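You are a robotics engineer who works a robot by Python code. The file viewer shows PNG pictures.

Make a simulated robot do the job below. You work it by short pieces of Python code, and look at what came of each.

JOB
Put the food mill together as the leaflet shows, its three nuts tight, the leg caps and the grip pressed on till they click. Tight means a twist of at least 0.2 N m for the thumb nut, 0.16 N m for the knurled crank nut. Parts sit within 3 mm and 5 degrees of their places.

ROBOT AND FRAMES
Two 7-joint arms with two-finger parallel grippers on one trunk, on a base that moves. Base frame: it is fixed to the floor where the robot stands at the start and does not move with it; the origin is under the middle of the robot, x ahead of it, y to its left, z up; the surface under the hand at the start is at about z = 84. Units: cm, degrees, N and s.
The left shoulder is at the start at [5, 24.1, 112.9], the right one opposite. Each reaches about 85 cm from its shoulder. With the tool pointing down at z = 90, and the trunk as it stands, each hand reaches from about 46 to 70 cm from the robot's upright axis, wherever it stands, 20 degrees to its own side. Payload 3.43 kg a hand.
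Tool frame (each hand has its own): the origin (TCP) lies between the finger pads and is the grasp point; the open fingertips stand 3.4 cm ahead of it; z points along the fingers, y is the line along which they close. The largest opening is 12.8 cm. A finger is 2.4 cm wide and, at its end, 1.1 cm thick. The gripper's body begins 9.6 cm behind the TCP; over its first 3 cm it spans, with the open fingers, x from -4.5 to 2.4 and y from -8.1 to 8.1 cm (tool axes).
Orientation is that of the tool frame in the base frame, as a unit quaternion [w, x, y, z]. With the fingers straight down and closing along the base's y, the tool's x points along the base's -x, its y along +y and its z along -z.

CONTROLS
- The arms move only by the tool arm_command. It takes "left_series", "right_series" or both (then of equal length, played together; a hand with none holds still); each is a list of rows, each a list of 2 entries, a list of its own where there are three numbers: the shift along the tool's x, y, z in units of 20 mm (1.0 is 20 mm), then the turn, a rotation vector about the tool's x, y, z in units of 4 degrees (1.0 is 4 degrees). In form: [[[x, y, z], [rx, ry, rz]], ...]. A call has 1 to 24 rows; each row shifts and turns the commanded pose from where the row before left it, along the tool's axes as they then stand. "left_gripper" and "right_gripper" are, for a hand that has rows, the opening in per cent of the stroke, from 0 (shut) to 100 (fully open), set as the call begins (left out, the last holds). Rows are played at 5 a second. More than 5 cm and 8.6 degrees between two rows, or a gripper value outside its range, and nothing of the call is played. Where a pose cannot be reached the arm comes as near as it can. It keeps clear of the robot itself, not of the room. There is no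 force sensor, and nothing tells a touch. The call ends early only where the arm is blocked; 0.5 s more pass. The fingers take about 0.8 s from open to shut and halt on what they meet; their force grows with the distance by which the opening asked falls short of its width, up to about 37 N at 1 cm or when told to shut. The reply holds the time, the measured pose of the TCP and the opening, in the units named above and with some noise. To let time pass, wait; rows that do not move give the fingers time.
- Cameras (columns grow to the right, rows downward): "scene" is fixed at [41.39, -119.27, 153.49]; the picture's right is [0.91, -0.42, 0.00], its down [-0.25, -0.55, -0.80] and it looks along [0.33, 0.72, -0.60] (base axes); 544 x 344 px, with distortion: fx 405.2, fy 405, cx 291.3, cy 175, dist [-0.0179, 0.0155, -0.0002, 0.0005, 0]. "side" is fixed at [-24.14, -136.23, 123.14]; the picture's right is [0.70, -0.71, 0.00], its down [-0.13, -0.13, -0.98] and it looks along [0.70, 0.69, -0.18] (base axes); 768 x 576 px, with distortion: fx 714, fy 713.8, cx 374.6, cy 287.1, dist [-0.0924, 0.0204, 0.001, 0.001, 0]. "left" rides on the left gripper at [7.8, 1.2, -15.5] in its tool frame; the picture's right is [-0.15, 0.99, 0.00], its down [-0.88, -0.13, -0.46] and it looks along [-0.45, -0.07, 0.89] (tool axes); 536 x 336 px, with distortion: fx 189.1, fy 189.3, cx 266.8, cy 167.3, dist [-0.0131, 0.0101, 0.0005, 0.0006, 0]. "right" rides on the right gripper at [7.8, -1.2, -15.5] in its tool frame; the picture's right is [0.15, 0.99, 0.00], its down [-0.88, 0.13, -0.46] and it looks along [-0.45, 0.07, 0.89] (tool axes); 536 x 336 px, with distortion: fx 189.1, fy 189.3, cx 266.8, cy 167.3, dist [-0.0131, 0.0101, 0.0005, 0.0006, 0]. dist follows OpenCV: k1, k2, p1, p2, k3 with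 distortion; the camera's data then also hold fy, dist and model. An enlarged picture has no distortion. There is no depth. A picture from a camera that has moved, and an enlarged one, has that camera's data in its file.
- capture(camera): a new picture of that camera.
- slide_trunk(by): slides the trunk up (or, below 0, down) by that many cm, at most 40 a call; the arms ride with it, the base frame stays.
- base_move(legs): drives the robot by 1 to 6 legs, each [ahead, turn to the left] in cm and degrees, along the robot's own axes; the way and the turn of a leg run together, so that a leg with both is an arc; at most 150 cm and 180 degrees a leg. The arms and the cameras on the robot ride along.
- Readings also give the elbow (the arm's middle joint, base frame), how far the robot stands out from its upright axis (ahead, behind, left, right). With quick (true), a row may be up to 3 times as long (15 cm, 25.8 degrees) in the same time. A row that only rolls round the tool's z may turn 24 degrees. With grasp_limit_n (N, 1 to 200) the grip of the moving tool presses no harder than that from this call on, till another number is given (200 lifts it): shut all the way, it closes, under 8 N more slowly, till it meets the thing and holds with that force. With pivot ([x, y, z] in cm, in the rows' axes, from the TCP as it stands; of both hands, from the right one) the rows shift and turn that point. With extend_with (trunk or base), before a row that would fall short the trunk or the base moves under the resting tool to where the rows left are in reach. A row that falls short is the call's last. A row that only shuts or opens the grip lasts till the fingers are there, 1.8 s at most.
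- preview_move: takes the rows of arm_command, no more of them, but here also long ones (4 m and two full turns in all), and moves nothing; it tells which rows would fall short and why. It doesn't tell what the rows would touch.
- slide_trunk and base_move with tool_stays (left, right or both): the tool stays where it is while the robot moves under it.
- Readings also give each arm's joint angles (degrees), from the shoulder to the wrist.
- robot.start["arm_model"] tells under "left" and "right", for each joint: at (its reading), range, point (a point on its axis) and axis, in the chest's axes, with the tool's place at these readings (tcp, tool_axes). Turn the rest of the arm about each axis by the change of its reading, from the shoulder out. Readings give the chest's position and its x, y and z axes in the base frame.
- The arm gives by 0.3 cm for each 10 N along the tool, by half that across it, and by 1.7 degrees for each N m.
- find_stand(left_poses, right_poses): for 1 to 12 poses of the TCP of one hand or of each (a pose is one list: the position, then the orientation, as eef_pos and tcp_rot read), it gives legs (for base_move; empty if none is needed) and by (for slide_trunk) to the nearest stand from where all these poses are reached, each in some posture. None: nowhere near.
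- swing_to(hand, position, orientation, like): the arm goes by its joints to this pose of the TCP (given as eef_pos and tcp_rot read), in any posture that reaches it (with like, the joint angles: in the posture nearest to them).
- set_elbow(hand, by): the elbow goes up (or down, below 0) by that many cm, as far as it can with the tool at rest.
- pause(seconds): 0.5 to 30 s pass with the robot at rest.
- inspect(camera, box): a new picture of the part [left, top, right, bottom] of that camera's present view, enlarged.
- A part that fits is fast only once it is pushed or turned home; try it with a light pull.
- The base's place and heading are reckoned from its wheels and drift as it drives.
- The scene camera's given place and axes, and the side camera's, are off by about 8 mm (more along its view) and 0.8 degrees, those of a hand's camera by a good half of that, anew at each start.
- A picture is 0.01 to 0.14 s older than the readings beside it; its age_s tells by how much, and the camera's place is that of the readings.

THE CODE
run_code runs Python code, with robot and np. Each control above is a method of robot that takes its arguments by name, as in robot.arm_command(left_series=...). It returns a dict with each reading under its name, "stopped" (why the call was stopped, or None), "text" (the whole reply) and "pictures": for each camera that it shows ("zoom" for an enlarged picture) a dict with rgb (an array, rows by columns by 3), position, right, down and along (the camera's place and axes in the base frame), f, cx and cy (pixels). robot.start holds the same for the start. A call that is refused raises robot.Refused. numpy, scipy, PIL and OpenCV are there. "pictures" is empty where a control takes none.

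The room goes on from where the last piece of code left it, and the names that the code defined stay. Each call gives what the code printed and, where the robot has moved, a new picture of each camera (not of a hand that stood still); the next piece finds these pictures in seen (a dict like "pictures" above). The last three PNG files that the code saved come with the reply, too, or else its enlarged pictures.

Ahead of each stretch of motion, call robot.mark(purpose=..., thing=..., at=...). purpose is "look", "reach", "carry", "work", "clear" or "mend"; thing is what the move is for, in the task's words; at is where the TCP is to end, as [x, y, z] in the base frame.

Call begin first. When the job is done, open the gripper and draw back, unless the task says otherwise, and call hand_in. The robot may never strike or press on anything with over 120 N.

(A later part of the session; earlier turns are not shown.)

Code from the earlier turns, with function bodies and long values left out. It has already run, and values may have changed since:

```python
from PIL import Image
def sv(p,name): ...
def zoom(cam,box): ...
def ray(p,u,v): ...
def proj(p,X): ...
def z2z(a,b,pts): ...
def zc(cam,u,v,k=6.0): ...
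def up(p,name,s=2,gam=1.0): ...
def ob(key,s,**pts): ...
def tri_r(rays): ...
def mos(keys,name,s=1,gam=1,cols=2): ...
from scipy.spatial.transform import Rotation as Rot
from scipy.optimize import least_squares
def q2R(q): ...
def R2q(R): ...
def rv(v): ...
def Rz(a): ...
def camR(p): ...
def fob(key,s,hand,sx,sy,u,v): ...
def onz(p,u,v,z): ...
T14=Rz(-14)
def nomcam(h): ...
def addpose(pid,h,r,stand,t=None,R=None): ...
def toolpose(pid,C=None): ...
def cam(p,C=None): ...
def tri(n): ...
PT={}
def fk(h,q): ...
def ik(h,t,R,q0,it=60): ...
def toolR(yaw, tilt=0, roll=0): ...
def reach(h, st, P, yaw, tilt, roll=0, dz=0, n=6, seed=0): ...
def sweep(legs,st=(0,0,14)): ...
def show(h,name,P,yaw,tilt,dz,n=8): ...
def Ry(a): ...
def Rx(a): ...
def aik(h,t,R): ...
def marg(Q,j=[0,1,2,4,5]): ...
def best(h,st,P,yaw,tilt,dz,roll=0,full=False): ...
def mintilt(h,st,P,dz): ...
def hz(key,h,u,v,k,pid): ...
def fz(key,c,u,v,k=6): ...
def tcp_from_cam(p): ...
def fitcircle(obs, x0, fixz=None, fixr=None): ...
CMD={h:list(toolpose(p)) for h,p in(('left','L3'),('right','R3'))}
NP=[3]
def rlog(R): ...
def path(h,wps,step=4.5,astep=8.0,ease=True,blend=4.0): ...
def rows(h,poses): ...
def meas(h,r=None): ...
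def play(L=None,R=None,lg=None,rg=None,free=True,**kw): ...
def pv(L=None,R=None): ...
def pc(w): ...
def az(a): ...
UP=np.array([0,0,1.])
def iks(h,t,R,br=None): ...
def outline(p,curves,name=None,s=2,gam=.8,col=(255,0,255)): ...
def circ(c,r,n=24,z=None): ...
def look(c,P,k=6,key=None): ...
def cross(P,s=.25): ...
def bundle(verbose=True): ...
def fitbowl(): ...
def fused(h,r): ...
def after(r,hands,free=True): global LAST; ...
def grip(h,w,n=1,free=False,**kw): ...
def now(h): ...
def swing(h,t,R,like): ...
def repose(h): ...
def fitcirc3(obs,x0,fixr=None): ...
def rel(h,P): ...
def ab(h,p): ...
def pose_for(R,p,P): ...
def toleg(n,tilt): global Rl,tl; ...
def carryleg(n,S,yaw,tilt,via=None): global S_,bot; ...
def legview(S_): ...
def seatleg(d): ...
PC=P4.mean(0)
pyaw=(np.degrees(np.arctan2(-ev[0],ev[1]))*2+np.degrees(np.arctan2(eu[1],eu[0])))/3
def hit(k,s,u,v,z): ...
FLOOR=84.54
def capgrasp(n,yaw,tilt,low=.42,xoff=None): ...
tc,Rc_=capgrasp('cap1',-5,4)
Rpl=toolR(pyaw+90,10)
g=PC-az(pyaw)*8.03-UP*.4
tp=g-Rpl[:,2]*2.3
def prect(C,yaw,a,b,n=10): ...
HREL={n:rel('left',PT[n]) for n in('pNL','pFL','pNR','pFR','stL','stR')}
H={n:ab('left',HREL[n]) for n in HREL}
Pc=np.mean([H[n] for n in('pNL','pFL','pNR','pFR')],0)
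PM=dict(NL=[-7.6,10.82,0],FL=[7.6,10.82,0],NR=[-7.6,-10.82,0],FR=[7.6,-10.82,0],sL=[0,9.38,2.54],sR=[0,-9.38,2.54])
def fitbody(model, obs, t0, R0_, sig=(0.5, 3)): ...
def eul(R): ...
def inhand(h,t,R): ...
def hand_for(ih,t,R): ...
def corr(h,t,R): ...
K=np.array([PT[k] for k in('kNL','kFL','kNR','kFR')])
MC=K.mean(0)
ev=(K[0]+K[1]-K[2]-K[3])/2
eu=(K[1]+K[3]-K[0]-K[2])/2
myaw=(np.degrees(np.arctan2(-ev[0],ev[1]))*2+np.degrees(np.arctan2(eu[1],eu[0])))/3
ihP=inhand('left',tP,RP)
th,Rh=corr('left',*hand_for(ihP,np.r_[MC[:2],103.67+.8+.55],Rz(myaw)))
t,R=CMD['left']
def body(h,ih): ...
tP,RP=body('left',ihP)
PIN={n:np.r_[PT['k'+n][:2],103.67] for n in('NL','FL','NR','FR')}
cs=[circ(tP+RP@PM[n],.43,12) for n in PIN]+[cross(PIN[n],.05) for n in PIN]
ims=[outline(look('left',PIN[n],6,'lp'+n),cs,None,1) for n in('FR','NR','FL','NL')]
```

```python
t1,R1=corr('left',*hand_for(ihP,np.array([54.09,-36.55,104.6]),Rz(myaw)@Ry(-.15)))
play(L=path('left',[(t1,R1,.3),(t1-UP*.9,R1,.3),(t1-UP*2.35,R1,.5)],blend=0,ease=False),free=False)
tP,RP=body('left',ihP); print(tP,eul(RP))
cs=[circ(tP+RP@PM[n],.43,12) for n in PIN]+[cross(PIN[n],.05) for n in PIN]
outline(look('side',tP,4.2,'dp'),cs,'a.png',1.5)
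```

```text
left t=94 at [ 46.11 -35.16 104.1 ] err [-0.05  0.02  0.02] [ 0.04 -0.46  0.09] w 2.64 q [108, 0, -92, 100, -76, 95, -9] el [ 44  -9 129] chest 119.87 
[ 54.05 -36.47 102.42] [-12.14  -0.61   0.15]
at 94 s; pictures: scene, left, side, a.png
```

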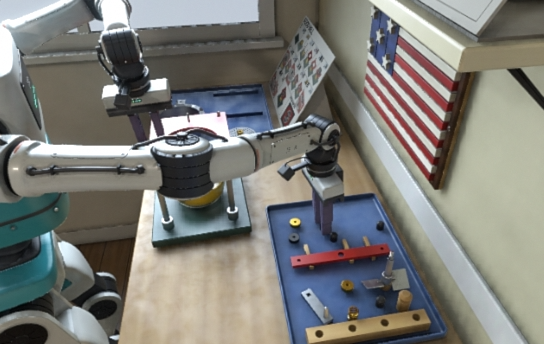

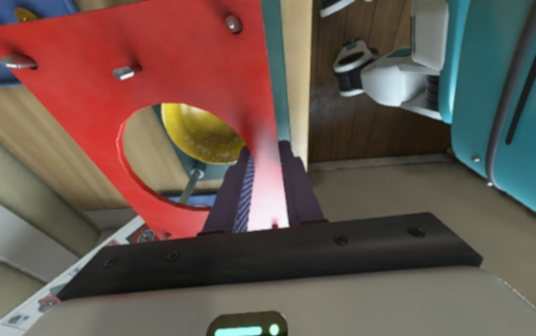

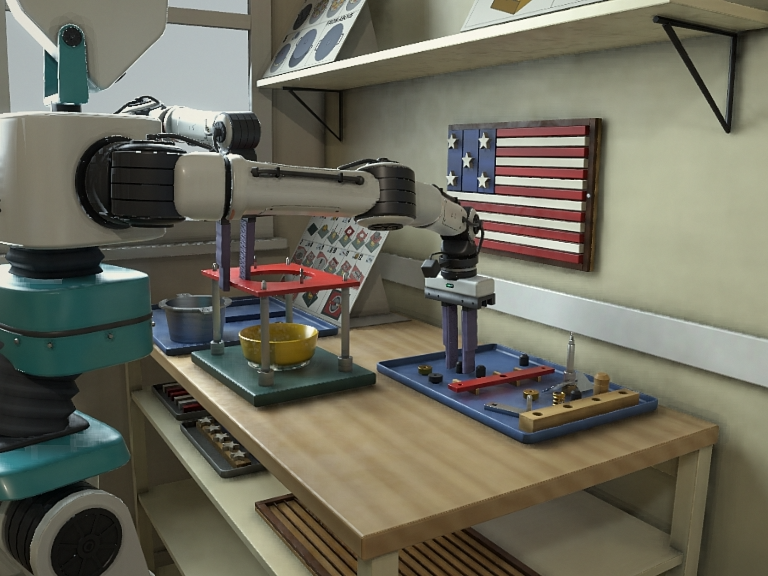

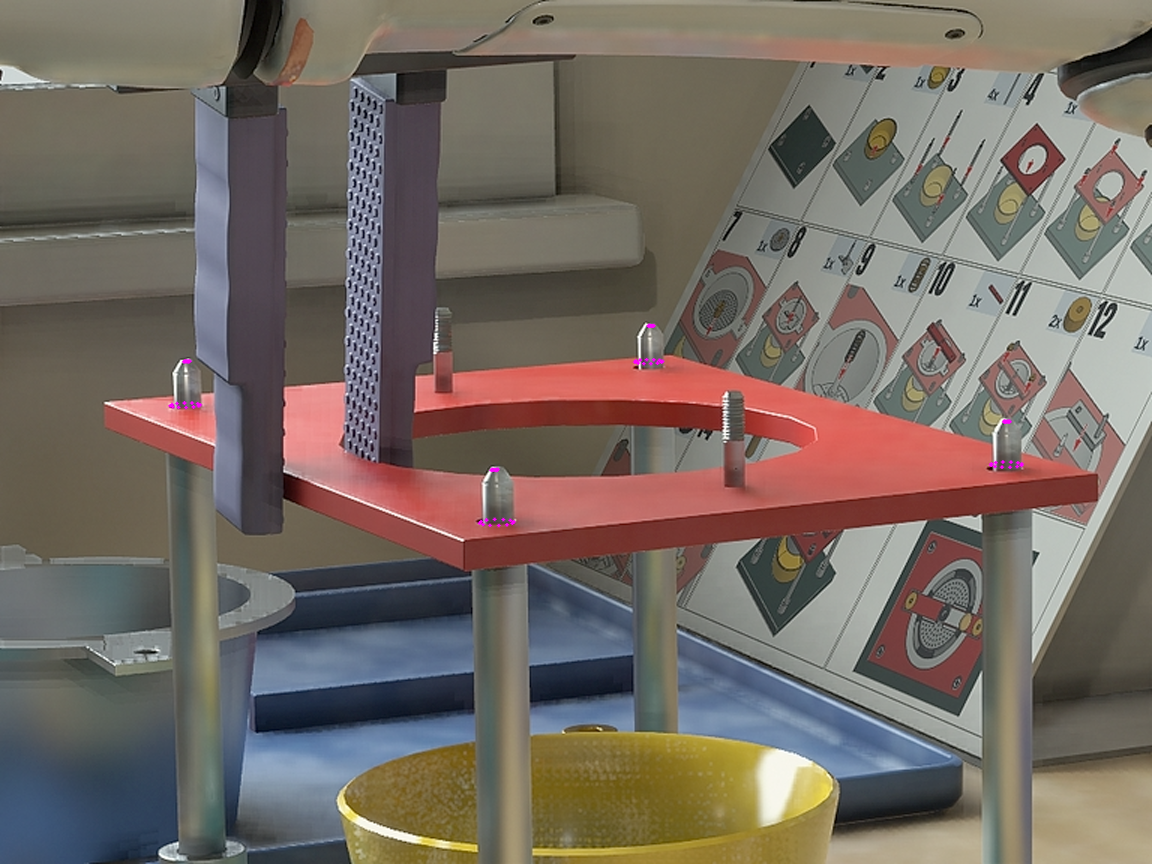

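```python
HC=(PT['hL']+PT['hR'])/2; e=PT['hL']-PT['hR']; hyaw=np.degrees(np.arctan2(-e[0],e[1])); print(HC,hyaw,np.linalg.norm(e))
print('outer',fitcircle([('s3',2,[(163,432),(779,368),(250,320),(690,270),(270,524),(660,485)]),('lp',2,[(290,134),(130,70),(430,90)])],np.r_[HC,7.6],fixz=HC[2]))
print('inner',fitcircle([('s3',2,[(226,422),(718,366),(520,275),(430,511)]),('lp',2,[(290,94),(170,55),(410,50)])],np.r_[HC,6.1],fixz=HC[2]))
Rho=toolR(hyaw+90,0,7)
tip=HC-az(hyaw)*6.78-UP*.68; tho=tip-Rho[:,2]*3.4
print(Rho[:,2],iks('left',tho,Rho,1),iks('left',np.r_[MC[:2],114]-az(myaw)*7.1,toolR(myaw+90,0,7),1))
robot.mark(purpose='clear',thing='plate',at=[46,-35,109])
grip('left',4.6)
t,R=CMD['left']
robot.mark(purpose='reach',thing='hopper',at=tho.tolist())
play(L=path('left',[(t+UP*6.5,R,2.5),(np.r_[tho[:2]+[-1,-3],110],Rho),(tho+UP*3,Rho,3)],blend=3),lg=pc(4.6))
repose('right')
outline(look('left',HC-az(hyaw)*2,1.7,'lh'),[circ(HC,7.6),circ(HC,6.1)]+[cross(PT[n],.15) for n in('hL','hR')],'a.png')
outline(look('side',np.r_[MC[:2],102.4],4.2,'dt2'),[cross(PIN[n],.05) for n in PIN]+[cross(np.r_[MC[:2],102.35]+Rz(myaw)@PM[n],.05) for n in('sL','sR')],'b.png',1.5)
```

```text
[56.94 -3.99 92.36] -15.441321898321497 18.82650224103221
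outer (array([56.96, -3.89, 92.36,  7.77]), np.float64(0.07077480096868395))
inner (array([56.98, -3.96, 92.36,  6.27]), np.float64(0.04598722138864139))
[ 0.12 -0.03 -0.99] (37, array([ 104.,   67., -110.,  121.,  -92.,   76.,  -58.]), array([ 26.,  19., 123.])) (32, array([130.,   9., -98., 100., -58.,  81., -20.]), array([ 38.,  -5., 140.]))
left t=95 at [ 46.16 -35.15 103.96] err [ 0.    0.03 -0.12] [ 0.04 -0.43  0.05] w 4.62 q [108, 0, -92, 100, -76, 95, -9] el [ 44  -9 129] chest 119.86 
left t=98 at [49.97 -1.92 98.06] err [-0.03  0.15  0.01] [ 0.02 -0.21  0.11] w 4.62 q [92, 69, -90, 121, -92, 86, -58] el [ 25  19 121] chest 120.06
at 98 s; pictures: scene, left, side, a.png, b.png
```

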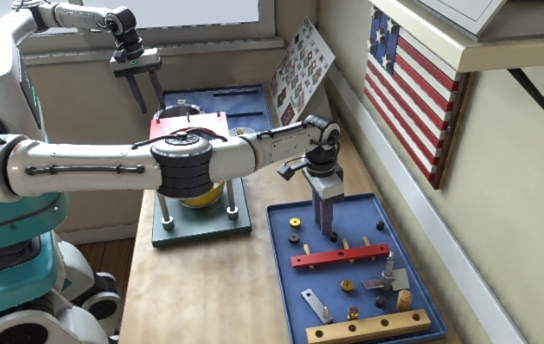

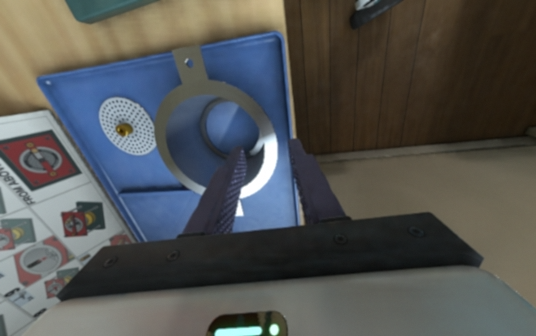

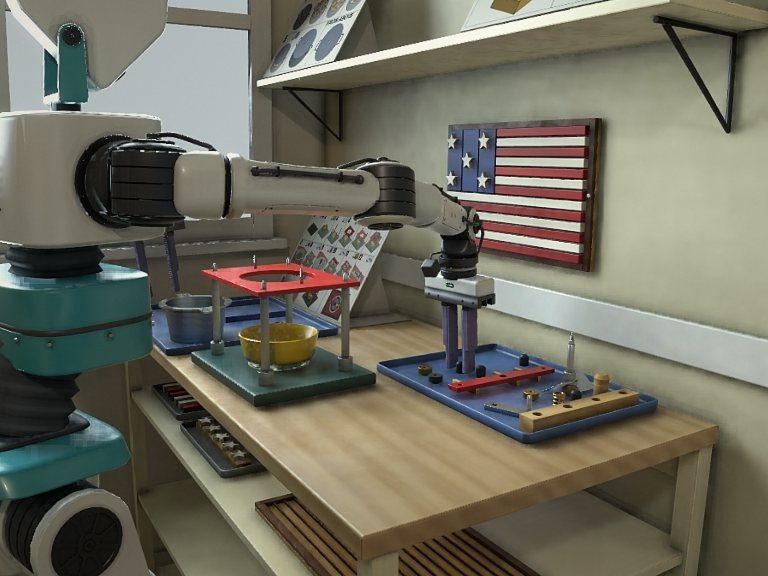

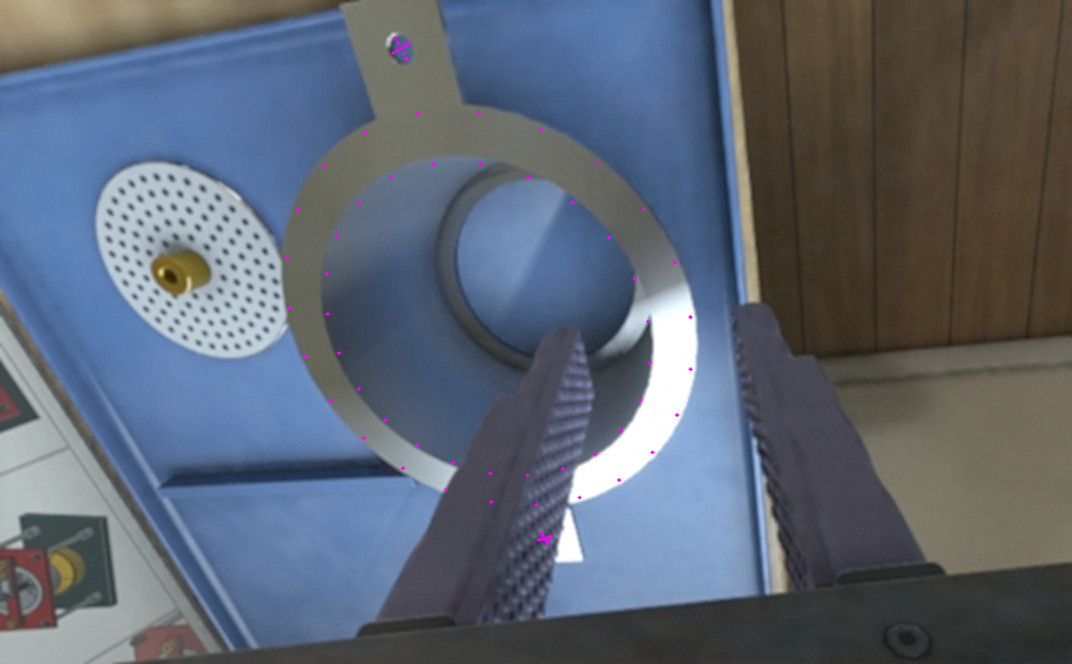

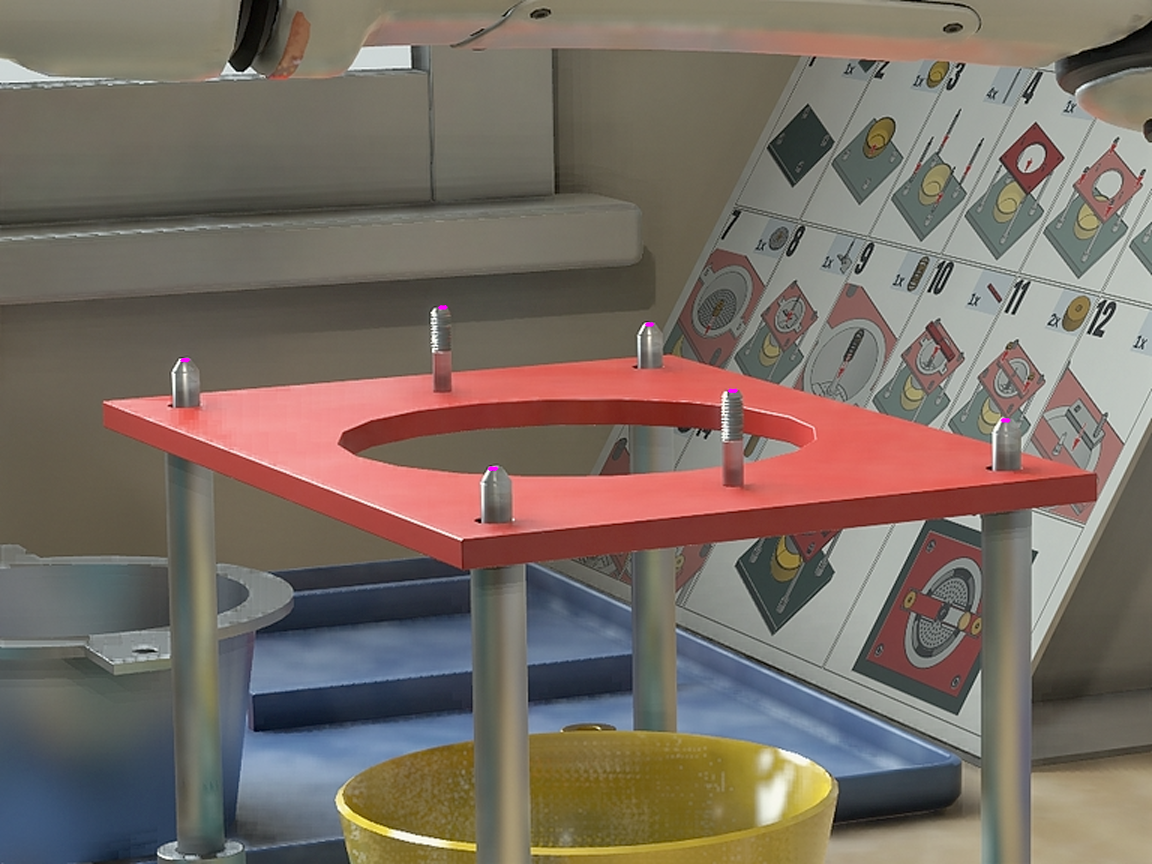

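```python
ob('lh',2,hR=(399,49),sv=(170,275)); bundle(False)
print(PT['cap1'],PT['cap2'],now('right')[0])
PTOP=102.35
def capview(pin,k=6):
    B=ab('right',cb); print('cap bottom',B,'pin',PIN[pin])
    cs=[circ(B,.8,12),circ(B+UP*2,.42,8),cross(PIN[pin],.05),circ(PIN[pin],.38,10,PTOP+.2)]
    c=outline(look('right',PIN[pin]+UP*.5,6,'hc%d'%NP[0]),cs,None,2)[57:607,286:786]
    a=outline(look('side',PIN[pin]+UP*.8,6,'dv'),cs,None,3)[589:1139,952:1352]
    b=outline(look('scene',PIN[pin]+UP*.8,6,'sv_'),cs,None,2)[70:620,344:744]
    Image.fromarray(np.hstack([c,a,b])).save('b.png')
def carrycap(n,pin,yaw,tilt,back=0):
    global cb
    robot.mark(purpose='reach',thing='leg cap',at=CMD['right'][0].tolist())
    grip('right',0)
    cb=rel('right',np.r_[PT[n][:2],FLOOR]); cb[1]=0; print(cb)
    Rp=toolR(yaw,tilt); th=pose_for(Rp,cb,PIN[pin]+UP*.45)
    robot.mark(purpose='carry',thing='leg cap',at=(th-UP*1.8).tolist())
    t,R=CMD['right']
    play(R=path('right',[(t+UP*5-az(-10)*back*.5,R,2.5),(np.r_[t[:2]*.75+th[:2]*.25,th[2]+3],R@rv(rlog(R.T@Rp)*.45)),(th+UP*3.5,Rp),(th,Rp,1.5)],blend=3.5))
    capview(pin)
carrycap('cap1','NL',5,4)
```

```text
[ 77.98 -59.61  86.54] [ 78.39 -63.84  86.54] [ 77.78 -59.59  88.42]
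right t=99 at [ 77.78 -59.59  88.42] err [ 0.05 -0.    0.03] [ 0.16 -0.04  0.08] w 1.65 q [87, 28, -103, 45, 97, -74, 26] el [ 48 -68 118] chest 120.06 
[0.07 0.   3.88]
right t=103 at [ 48.82 -24.46 108.22] err [ 0.04 -0.12  0.22] [-0.   -0.09 -0.12] w 1.65 q [112, 2, -91, 92, 108, -89, 89] el [ 47 -54 132] chest 120.0 
cap bottom [ 49.03 -24.45 104.34] pin [ 48.98 -24.32 103.67]
at 103 s; pictures: scene, right, side, b.png
```

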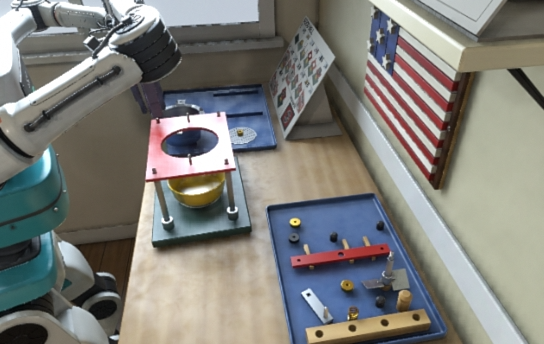

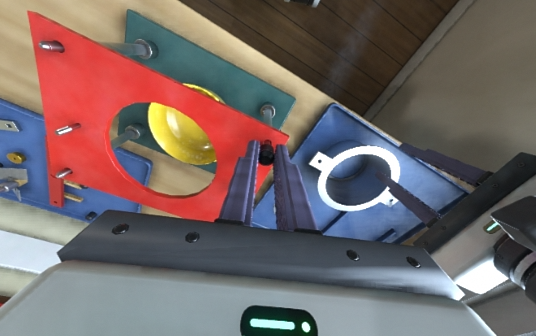

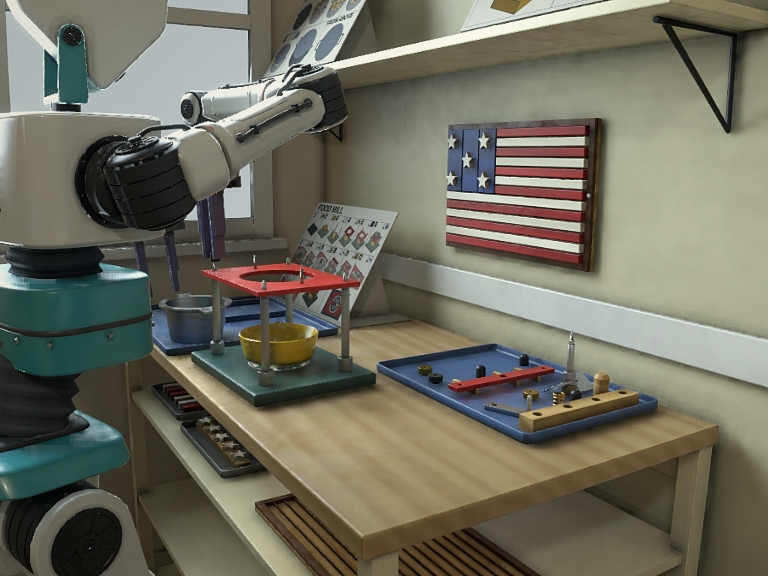

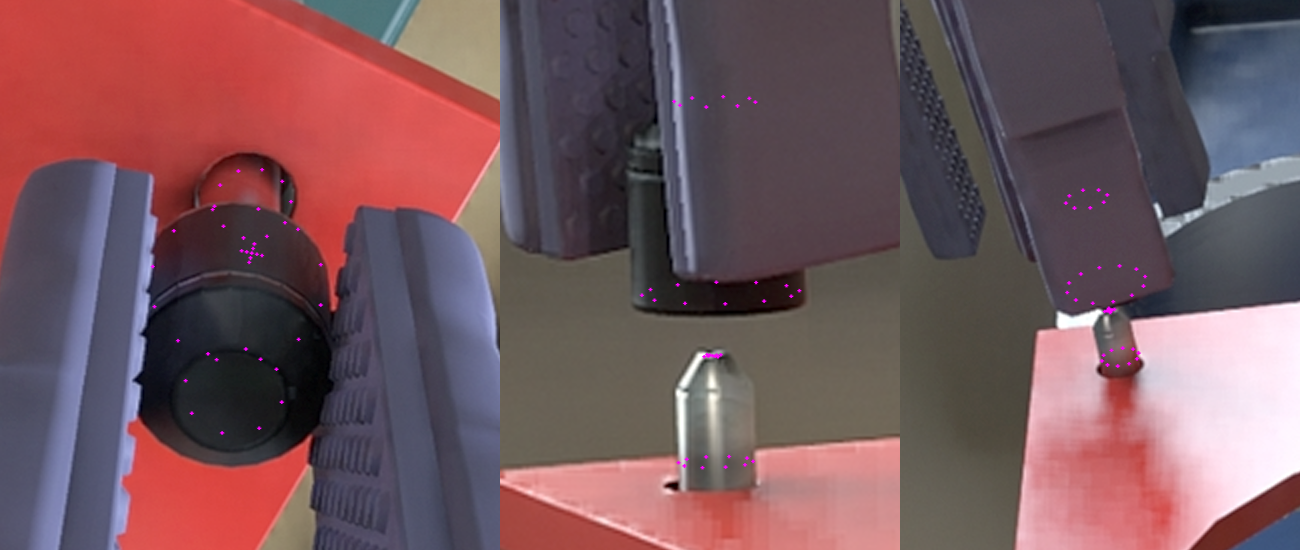

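```python
PTOP=102.3
for n in PIN: PIN[n][2]=103.72
cb=cb+now('right')[1].T@(-UP*.14); FLOOR=84.45
def presscap(d,extra=.8):
    t,R=CMD['right']; B=ab('right',cb); t=t+np.r_[d,0]; dn=B[2]-PTOP
    robot.mark(purpose='work',thing='leg cap',at=(t-UP*dn).tolist())
    play(R=path('right',[(t-UP*.3,R,.3),(t-UP*1.2,R,.45),(t-UP*(dn+extra),R,.4)],blend=0,ease=False),free=False)
presscap([-.03,.05]); capview('NL')
```

```text
right t=105 at [ 48.67 -24.25 106.26] err [-0.1   0.09  0.87] [ 0.3  -0.34 -0.12] w 1.65 q [111, 2, -94, 94, 107, -86, 90] el [ 48 -54 131] chest 119.98 
cap bottom [ 48.9  -24.21 102.24] pin [ 48.98 -24.32 103.72]
at 105 s; pictures: scene, right, side, b.png
```

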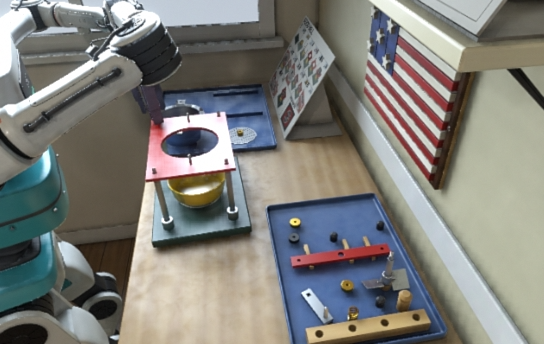

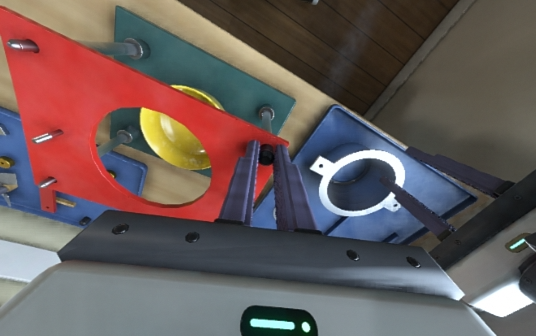

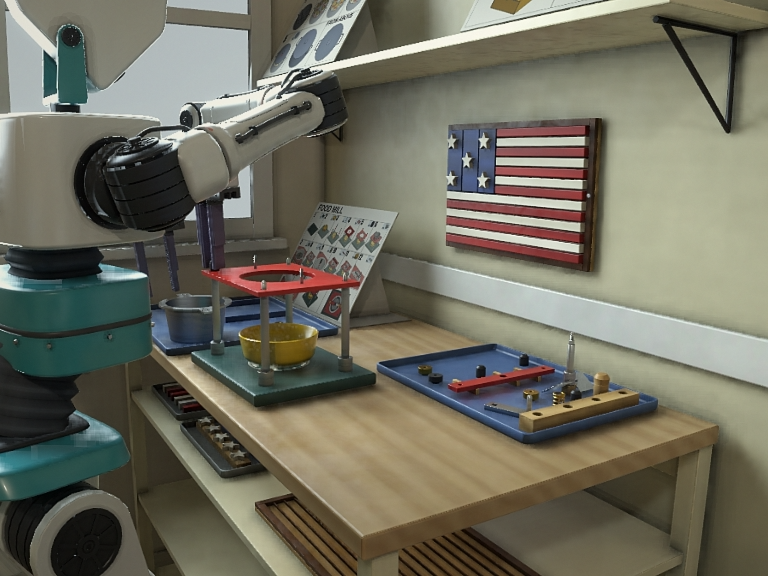

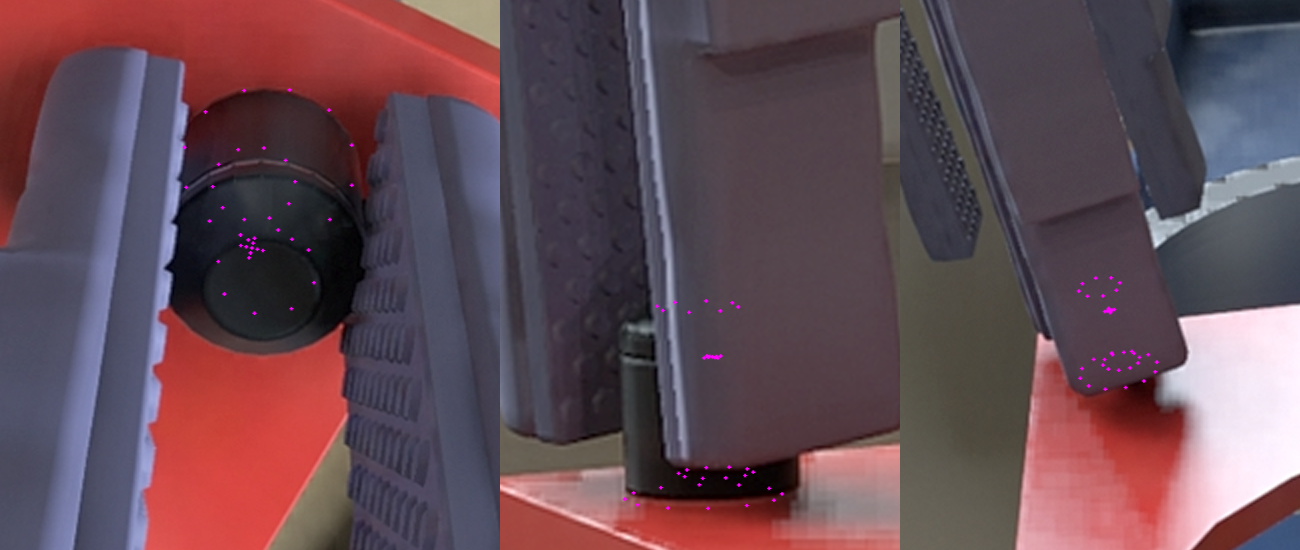

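```python
def pull(pin,up_=.35):
    t,R=CMD['right']; a=now('right')[0]
    play(R=path('right',[(np.r_[t[:2],a[2]+up_],R,.5)],ease=False),free=False)
    print('hand rose',now('right')[0][2]-a[2])
    cs=[circ(PIN[pin],.8,12,PTOP),circ(PT['k'+pin],1.3,12)]
    a=outline(look('side',np.r_[PIN[pin][:2],102.6],6,'dv'),cs,None,3)[689:1039,902:1402]
    c=outline(look('right',np.r_[PIN[pin][:2],103],6),cs,None,1.5)[77:427,152:652]
    Image.fromarray(np.hstack([c,a])).save('b.png')
pull('NL')
```

```text
right t=106 at [ 48.79 -24.29 106.45] err [ 0.02  0.05 -0.17] [ 0.04 -0.01  0.07] w 1.65 q [111, 2, -93, 93, 107, -86, 90] el [ 48 -54 131] chest 119.96 
hand rose 0.18368291734734044
at 106 s; pictures: scene, side, b.png
```

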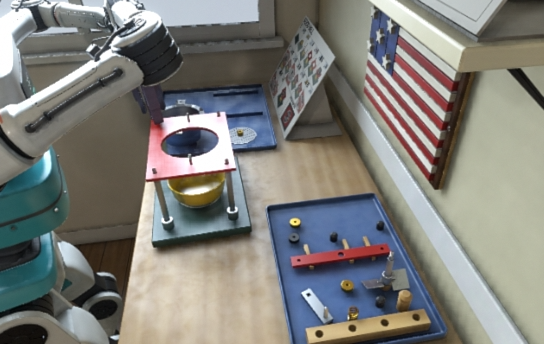

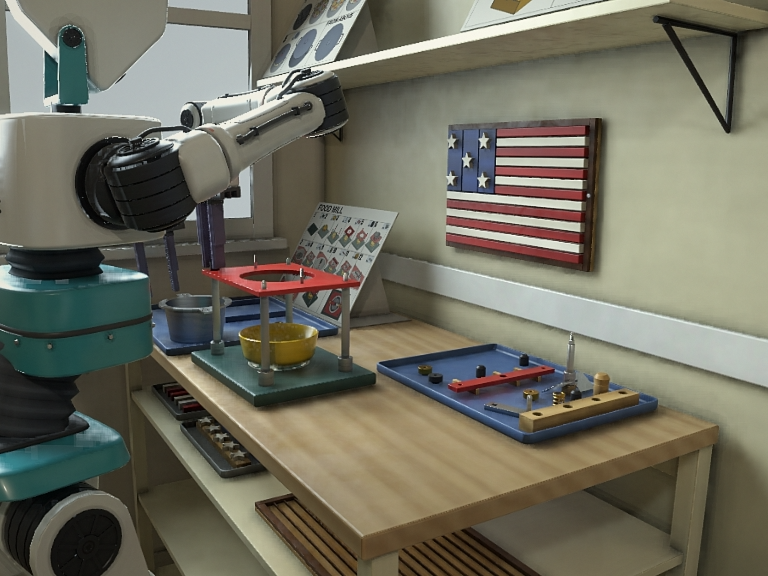

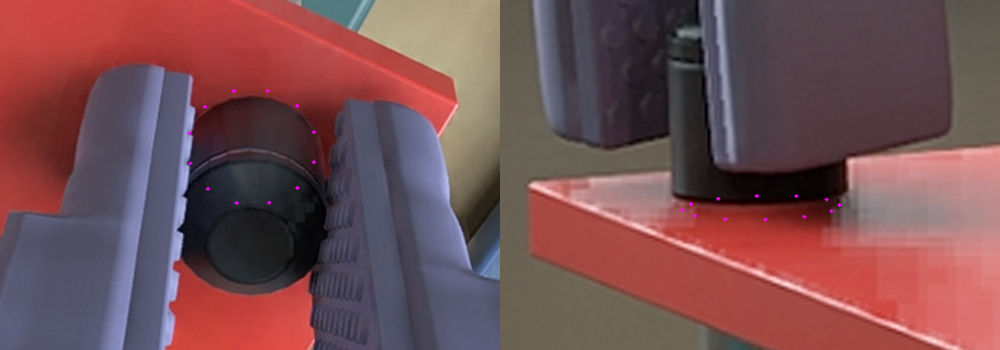

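```python
def tocap(n,yaw,tilt,w=2.9,back=0):
    t,R=CMD['right']
    play(R=path('right',[(t-UP*.38,R,.5)],ease=False),free=False)
    robot.mark(purpose='clear',thing='leg cap',at=(t+UP*4).tolist())
    grip('right',w)
    t,R=CMD['right']; tc,Rc_=capgrasp(n,yaw,tilt,low=.5)
    robot.mark(purpose='reach',thing='leg cap',at=tc.tolist())
    play(R=path('right',[(t+UP*5,R,2.5),(np.r_[tc[:2]*.75+t[:2]*.25,t[2]+3],Rc_@rv(rlog(Rc_.T@R)*.3)),(tc+UP*5.5-az(yaw)*back,Rc_),(tc,Rc_,1.8)],blend=3.5))
    outline(look('right',PT[n],4,'rc_'+n),[cross(PT[n],.1),circ(PT[n],.82,12,FLOOR)],'a.png',1.5)
tocap('cap2',-30,6)
```

```text
right t=106 at [ 48.69 -24.29 106.36] err [-0.08  0.05  0.12] [ 0.24 -0.14  0.04] w 1.65 q [111, 2, -93, 94, 107, -86, 90] el [ 48 -55 131] chest 120.0 
right t=107 at [ 48.68 -24.27 106.22] err [-0.09  0.07 -0.01] [ 0.1  -0.06  0.04] w 2.86 q [111, 2, -94, 94, 107, -86, 90] el [ 48 -55 131] chest 119.99 
right t=111 at [ 78.07 -63.61  88.41] err [-0.01  0.06 -0.04] [-0.16 -0.02  0.24] w 2.86 q [87, 32, -103, 46, 94, -74, 50] el [ 47 -70 118] chest 119.81
at 111 s; pictures: scene, right, side, a.png
```

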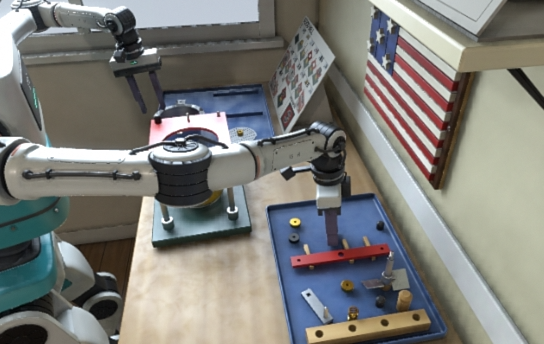

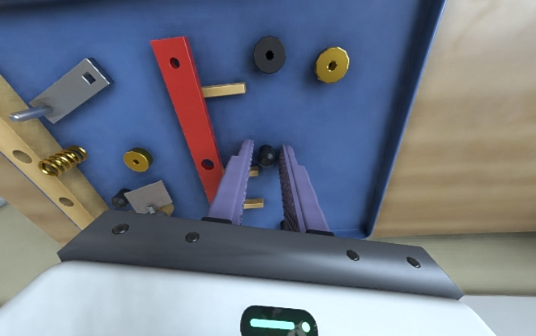

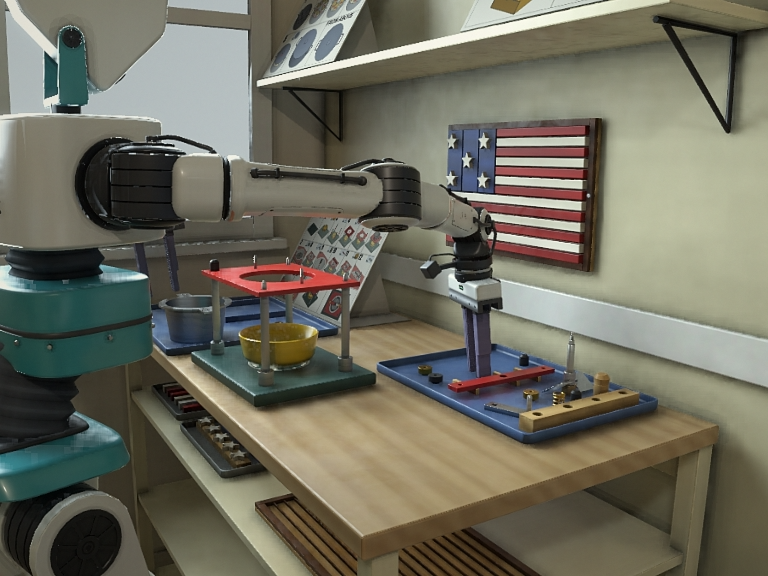

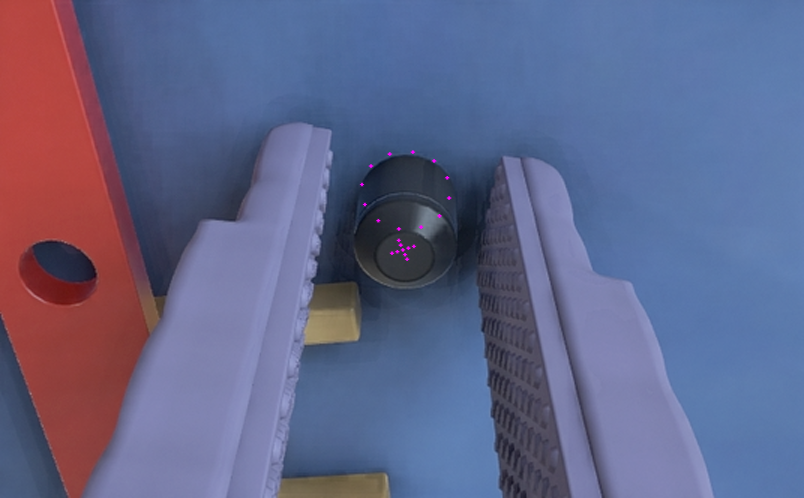

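```python
def carrycap(n,uv,pin,yaw,tilt,back=0):
    global cb
    P=hit('rc_'+n,1.5,*uv,86.54); print('seen',P,PT[n])
    cb=rel('right',np.r_[P[:2],FLOOR]); print(cb); cb[1]=0
    grip('right',0)
    Rp=toolR(yaw,tilt); th=pose_for(Rp,cb,PIN[pin]+UP*.45)
    robot.mark(purpose='carry',thing='leg cap',at=(th-UP*1.8).tolist())
    t,R=CMD['right']
    play(R=path('right',[(t+UP*5-az(-10)*back*.5,R,2.5),(np.r_[t[:2]*.7+th[:2]*.3,th[2]+2.5],R@rv(rlog(R.T@Rp)*.45)),(th+UP*3.5,Rp),(th,Rp,1.5)],blend=3.5))
    capview(pin)
carrycap('cap2',(405,257),'NR',10,6)
```

```text
seen [ 78.55 -63.85  86.54] [ 78.39 -63.84  86.54]
[-0.11  0.03  4.  ]
right t=112 at [ 78.05 -63.61  88.42] err [-0.03  0.03 -0.02] [-0.13  0.01 -0.36] w 1.71 q [87, 31, -103, 46, 94, -74, 50] el [ 47 -70 118] chest 119.81 
right t=116 at [ 43.91 -45.49 108.09] err [ 0.1   0.02 -0.04] [-0.11  0.08 -0.29] w 1.71 q [119, 44, -92, 133, 111, -88, 84] el [ 42 -76 131] chest 119.88 
cap bottom [ 44.43 -45.41 104.13] pin [ 44.34 -45.42 103.72]
at 116 s; pictures: scene, right, side, b.png
```

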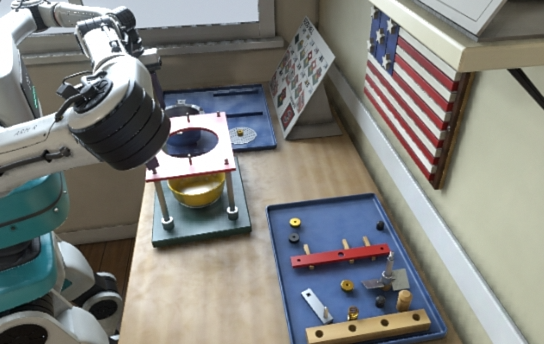

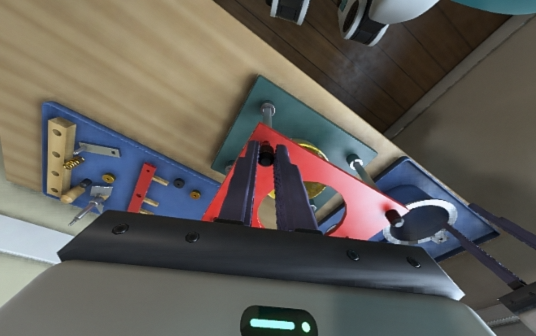

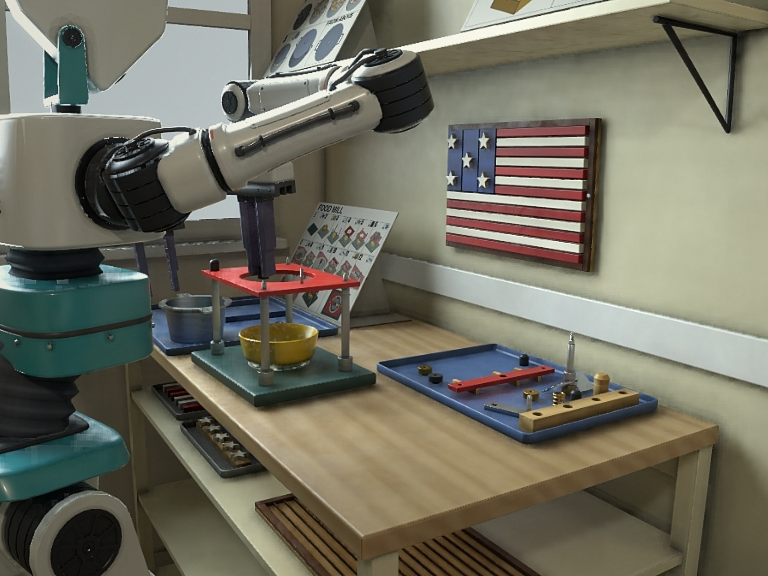

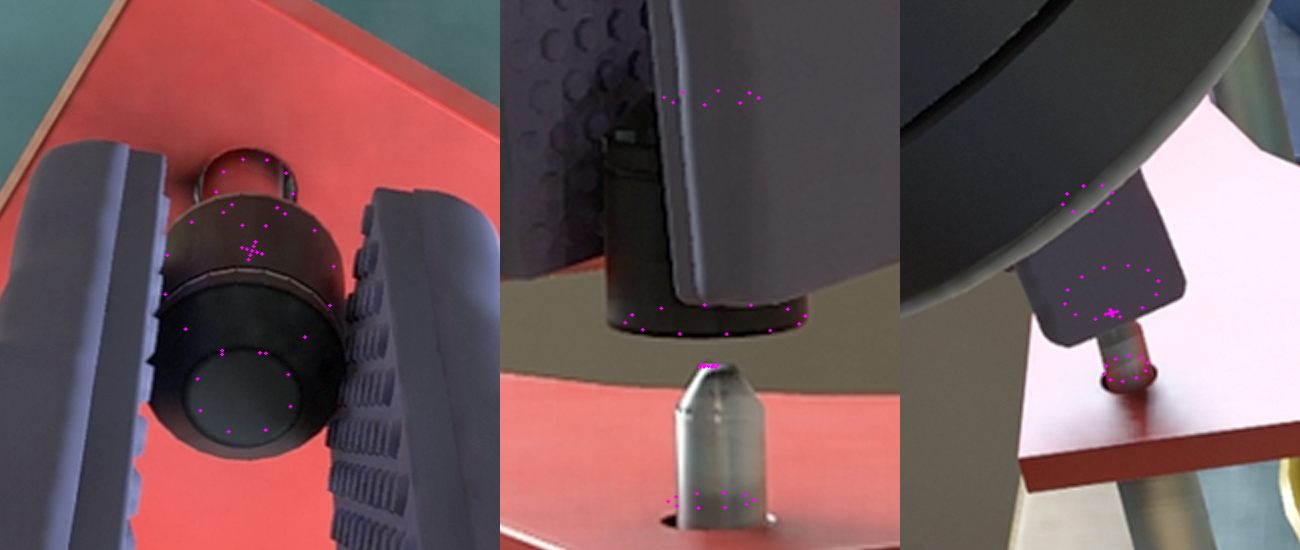

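```python
def pull(pin,up_=.38):
    t,R=CMD['right']; a=now('right')[0]; print('cap bottom under load',ab('right',cb))
    P=np.r_[PIN[pin][:2],102.6]; cs=[circ(PIN[pin],.8,12,PTOP)]
    b=outline(look('side',P,6),cs,None,3)[689:1039,902:1402]
    play(R=path('right',[(np.r_[t[:2],a[2]+up_],R,.5)],ease=False),free=False)
    print('hand rose',now('right')[0][2]-a[2])
    a=outline(look('side',P,6),cs,None,3)[689:1039,902:1402]
    Image.fromarray(np.hstack([b,a])).save('b.png')
presscap([.05,-.10]); pull('NR')
```

```text
right t=118 at [ 43.84 -45.45 106.26] err [-0.06  0.15  0.78] [-0.01 -0.51 -0.32] w 1.71 q [116, 44, -94, 135, 107, -87, 85] el [ 42 -76 130] chest 119.92 
cap bottom under load [ 44.4  -45.37 102.31]
right t=119 at [ 43.97 -45.54 106.41] err [ 0.06  0.06 -0.24] [-0.   -0.08 -0.27] w 1.71 q [116, 44, -94, 134, 108, -87, 85] el [ 42 -76 130] chest 119.79 
hand rose 0.14218063534941905
at 119 s; pictures: scene, right, side, b.png
```

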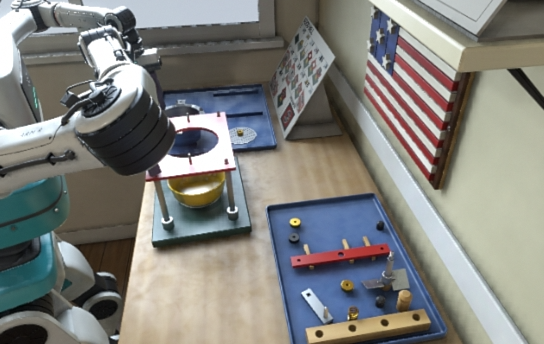

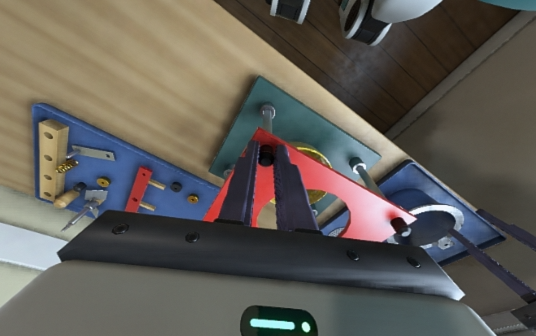

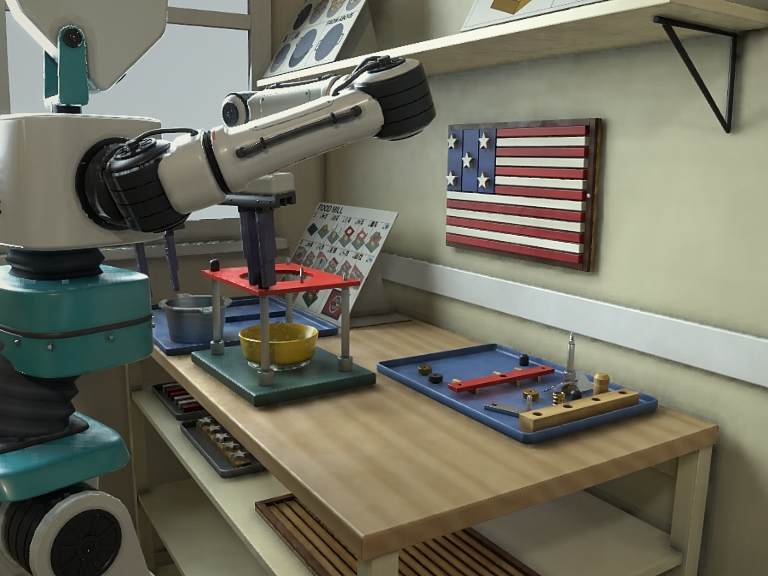

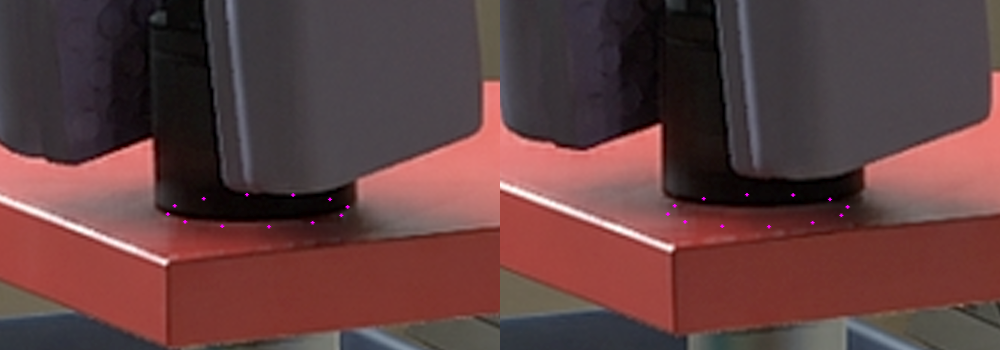

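```python
def t3(*o): 
    X,e=tri_r([ray(cam(k),(u+.5)/s-.5,(v+.5)/s-.5) for k,s,u,v in o]); return X,max(e)
BL={}
BL['a']=t3(('rg_l3',1.5,679,56),('r4a',2,528,374),('s1',2,331,405),('r3a',2,379,404))
BL['b']=t3(('rg_l3',1.5,771,33),('r4a',2,597,353),('r3a',2,458,406))
BL['c']=t3(('rg_l3',1.5,737,131),('r4a',2,583,418),('s1',2,450,293),('r3a',2,425,464))
BL['d']=t3(('rg_l3',1.5,651,157),('r4a',2,521,438),('s1',2,533,374),('r3a',2,349,461))
BL['e']=t3(('rg_l3',1.5,626,179),('r4a',2,508,452),('r3a',2,338,470))
BL['f']=t3(('rg_l3',1.5,606,255),('r4a',2,502,507),('s1',2,841,402),('r3a',2,308,522))
ob('rg_l3',1.5,cap4=(580,106),rot=(753,361)); bundle(False)
for k in BL: print(k,BL[k][0],BL[k][0]@T14,round(BL[k][1],2))
for n in('cap4','cap3','grip','rot','nutB'): print(n,PT[n],PT[n]@T14)
print('rack edge',hit('rg_l3',1.5,463,20,86.9)@T14,hit('rg_l3',1.5,447,271,86.9)@T14)
print('tray far rim',hit('s_tr',1,316,8,85.9)@T14,hit('s_tr',1,477,318,85.9)@T14)
for tl_ in(14,18,22):
    tc,Rc_=capgrasp('cap4',-14,tl_,low=.5); print(tl_,iks('right',tc,Rc_,-1))
for tl_ in(32,36,40):
    tc,Rc_=capgrasp('cap3',-7,tl_,low=.4); print(tl_,iks('right',tc,Rc_,-1))
```

```text
a [ 76.63 -80.29  87.21] [ 93.78 -59.36  87.21] 0.09
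b [ 77.61 -76.95  84.93] [ 93.92 -55.88  84.93] 0.05
c [ 81.01 -77.92  85.06] [ 97.45 -56.    85.06] 0.07
d [ 80.13 -81.12  87.06] [ 97.37 -59.33  87.06] 0.02
e [ 82.21 -81.75  85.17] [ 99.55 -59.43  85.17] 0.08
f [ 85.73 -82.66  85.03] [103.18 -59.47  85.03] 0.05
cap4 [ 78.04 -83.13  86.59] [ 95.83 -61.78  86.59]
cap3 [ 90.33 -65.35  86.56] [103.46 -41.56  86.56]
grip [ 81.52 -85.7   89.2 ] [ 99.83 -63.44  89.2 ]
rot [ 81.6  -79.82  94.95] [ 98.49 -57.71  94.95]
nutB [ 74.1  -77.16  85.93] [ 90.56 -56.95  85.93]
rack edge [ 92.95 -65.74  86.9 ] [102.74 -65.67  86.9 ]
tray far rim [106.22 -30.5   85.9 ] [105.33 -70.57  85.9 ]
14 (49, array([ 82.,  48., -93.,  39.,  91., -66.,  11.]), array([ 43., -78., 117.]))
18 (53, array([ 80.,  53., -91.,  49.,  86., -62.,  16.]), array([ 41., -80., 116.]))
22 (57, array([ 78.,  57., -89.,  56.,  82., -58.,  21.]), array([ 39., -81., 116.]))
32 (51, array([ 79.,  28., -91.,  35.,  76., -49.,  26.]), array([ 48., -68., 114.]))
36 (55, array([ 78.,  32., -91.,  45.,  68., -46.,  34.]), array([ 47., -70., 114.]))
40 (59, array([ 73.,  36., -84.,  51.,  57., -45.,  40.]), array([ 46., -72., 112.]))
at 119 s; pictures: none, as the robot has not moved
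```

```python
def tocap2(n,yaw,tilt,w,stop,low=.5,back=0):
    global tc,Rc_
    t,R=CMD['right']
    play(R=path('right',[(t-UP*.38,R,.5)],ease=False),free=False)
    robot.mark(purpose='clear',thing='leg cap',at=(t+UP*4).tolist())
    grip('right',2.6)
    t,R=CMD['right']; tc,Rc_=capgrasp(n,yaw,tilt,low=low)
    robot.mark(purpose='reach',thing='leg cap',at=tc.tolist())
    play(R=path('right',[(t+UP*5,R,2.5),(np.r_[tc[:2]*.7+t[:2]*.3,t[2]+3],Rc_@rv(rlog(Rc_.T@R)*.3)),(tc+UP*(stop+5)-az(yaw)*back,Rc_),(tc+UP*stop,Rc_,2)],blend=3.5),rg=pc(w))
    outline(look('right',PT[n]+UP*1,3.5,'rc_'+n),[cross(PT[n],.1),circ(PT[n],.82,12,FLOOR)]+[cross(BL[k][0],.05) for k in 'ad'],'a.png',2)
tocap2('cap4',-14,16,2.25,3.0,back=2)
```

```text
right t=119 at [ 43.95 -45.5  106.28] err [0.05 0.1  0.01] [-0.02 -0.13 -0.24] w 1.71 q [116, 44, -94, 134, 108, -87, 85] el [ 42 -76 130] chest 119.82 
right t=120 at [ 43.93 -45.5  106.28] err [0.03 0.1  0.02] [-0.02 -0.1  -0.25] w 2.56 q [116, 44, -94, 134, 108, -87, 85] el [ 42 -76 130] chest 119.82 
right t=124 at [ 77.6  -83.05  91.45] err [ 0.05 -0.04 -0.1 ] [0.   0.29 0.05] w 2.22 q [88, 51, -100, 45, 94, -65, 14] el [ 42 -79 119] chest 120.21
at 124 s; pictures: scene, right, side, a.png
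```

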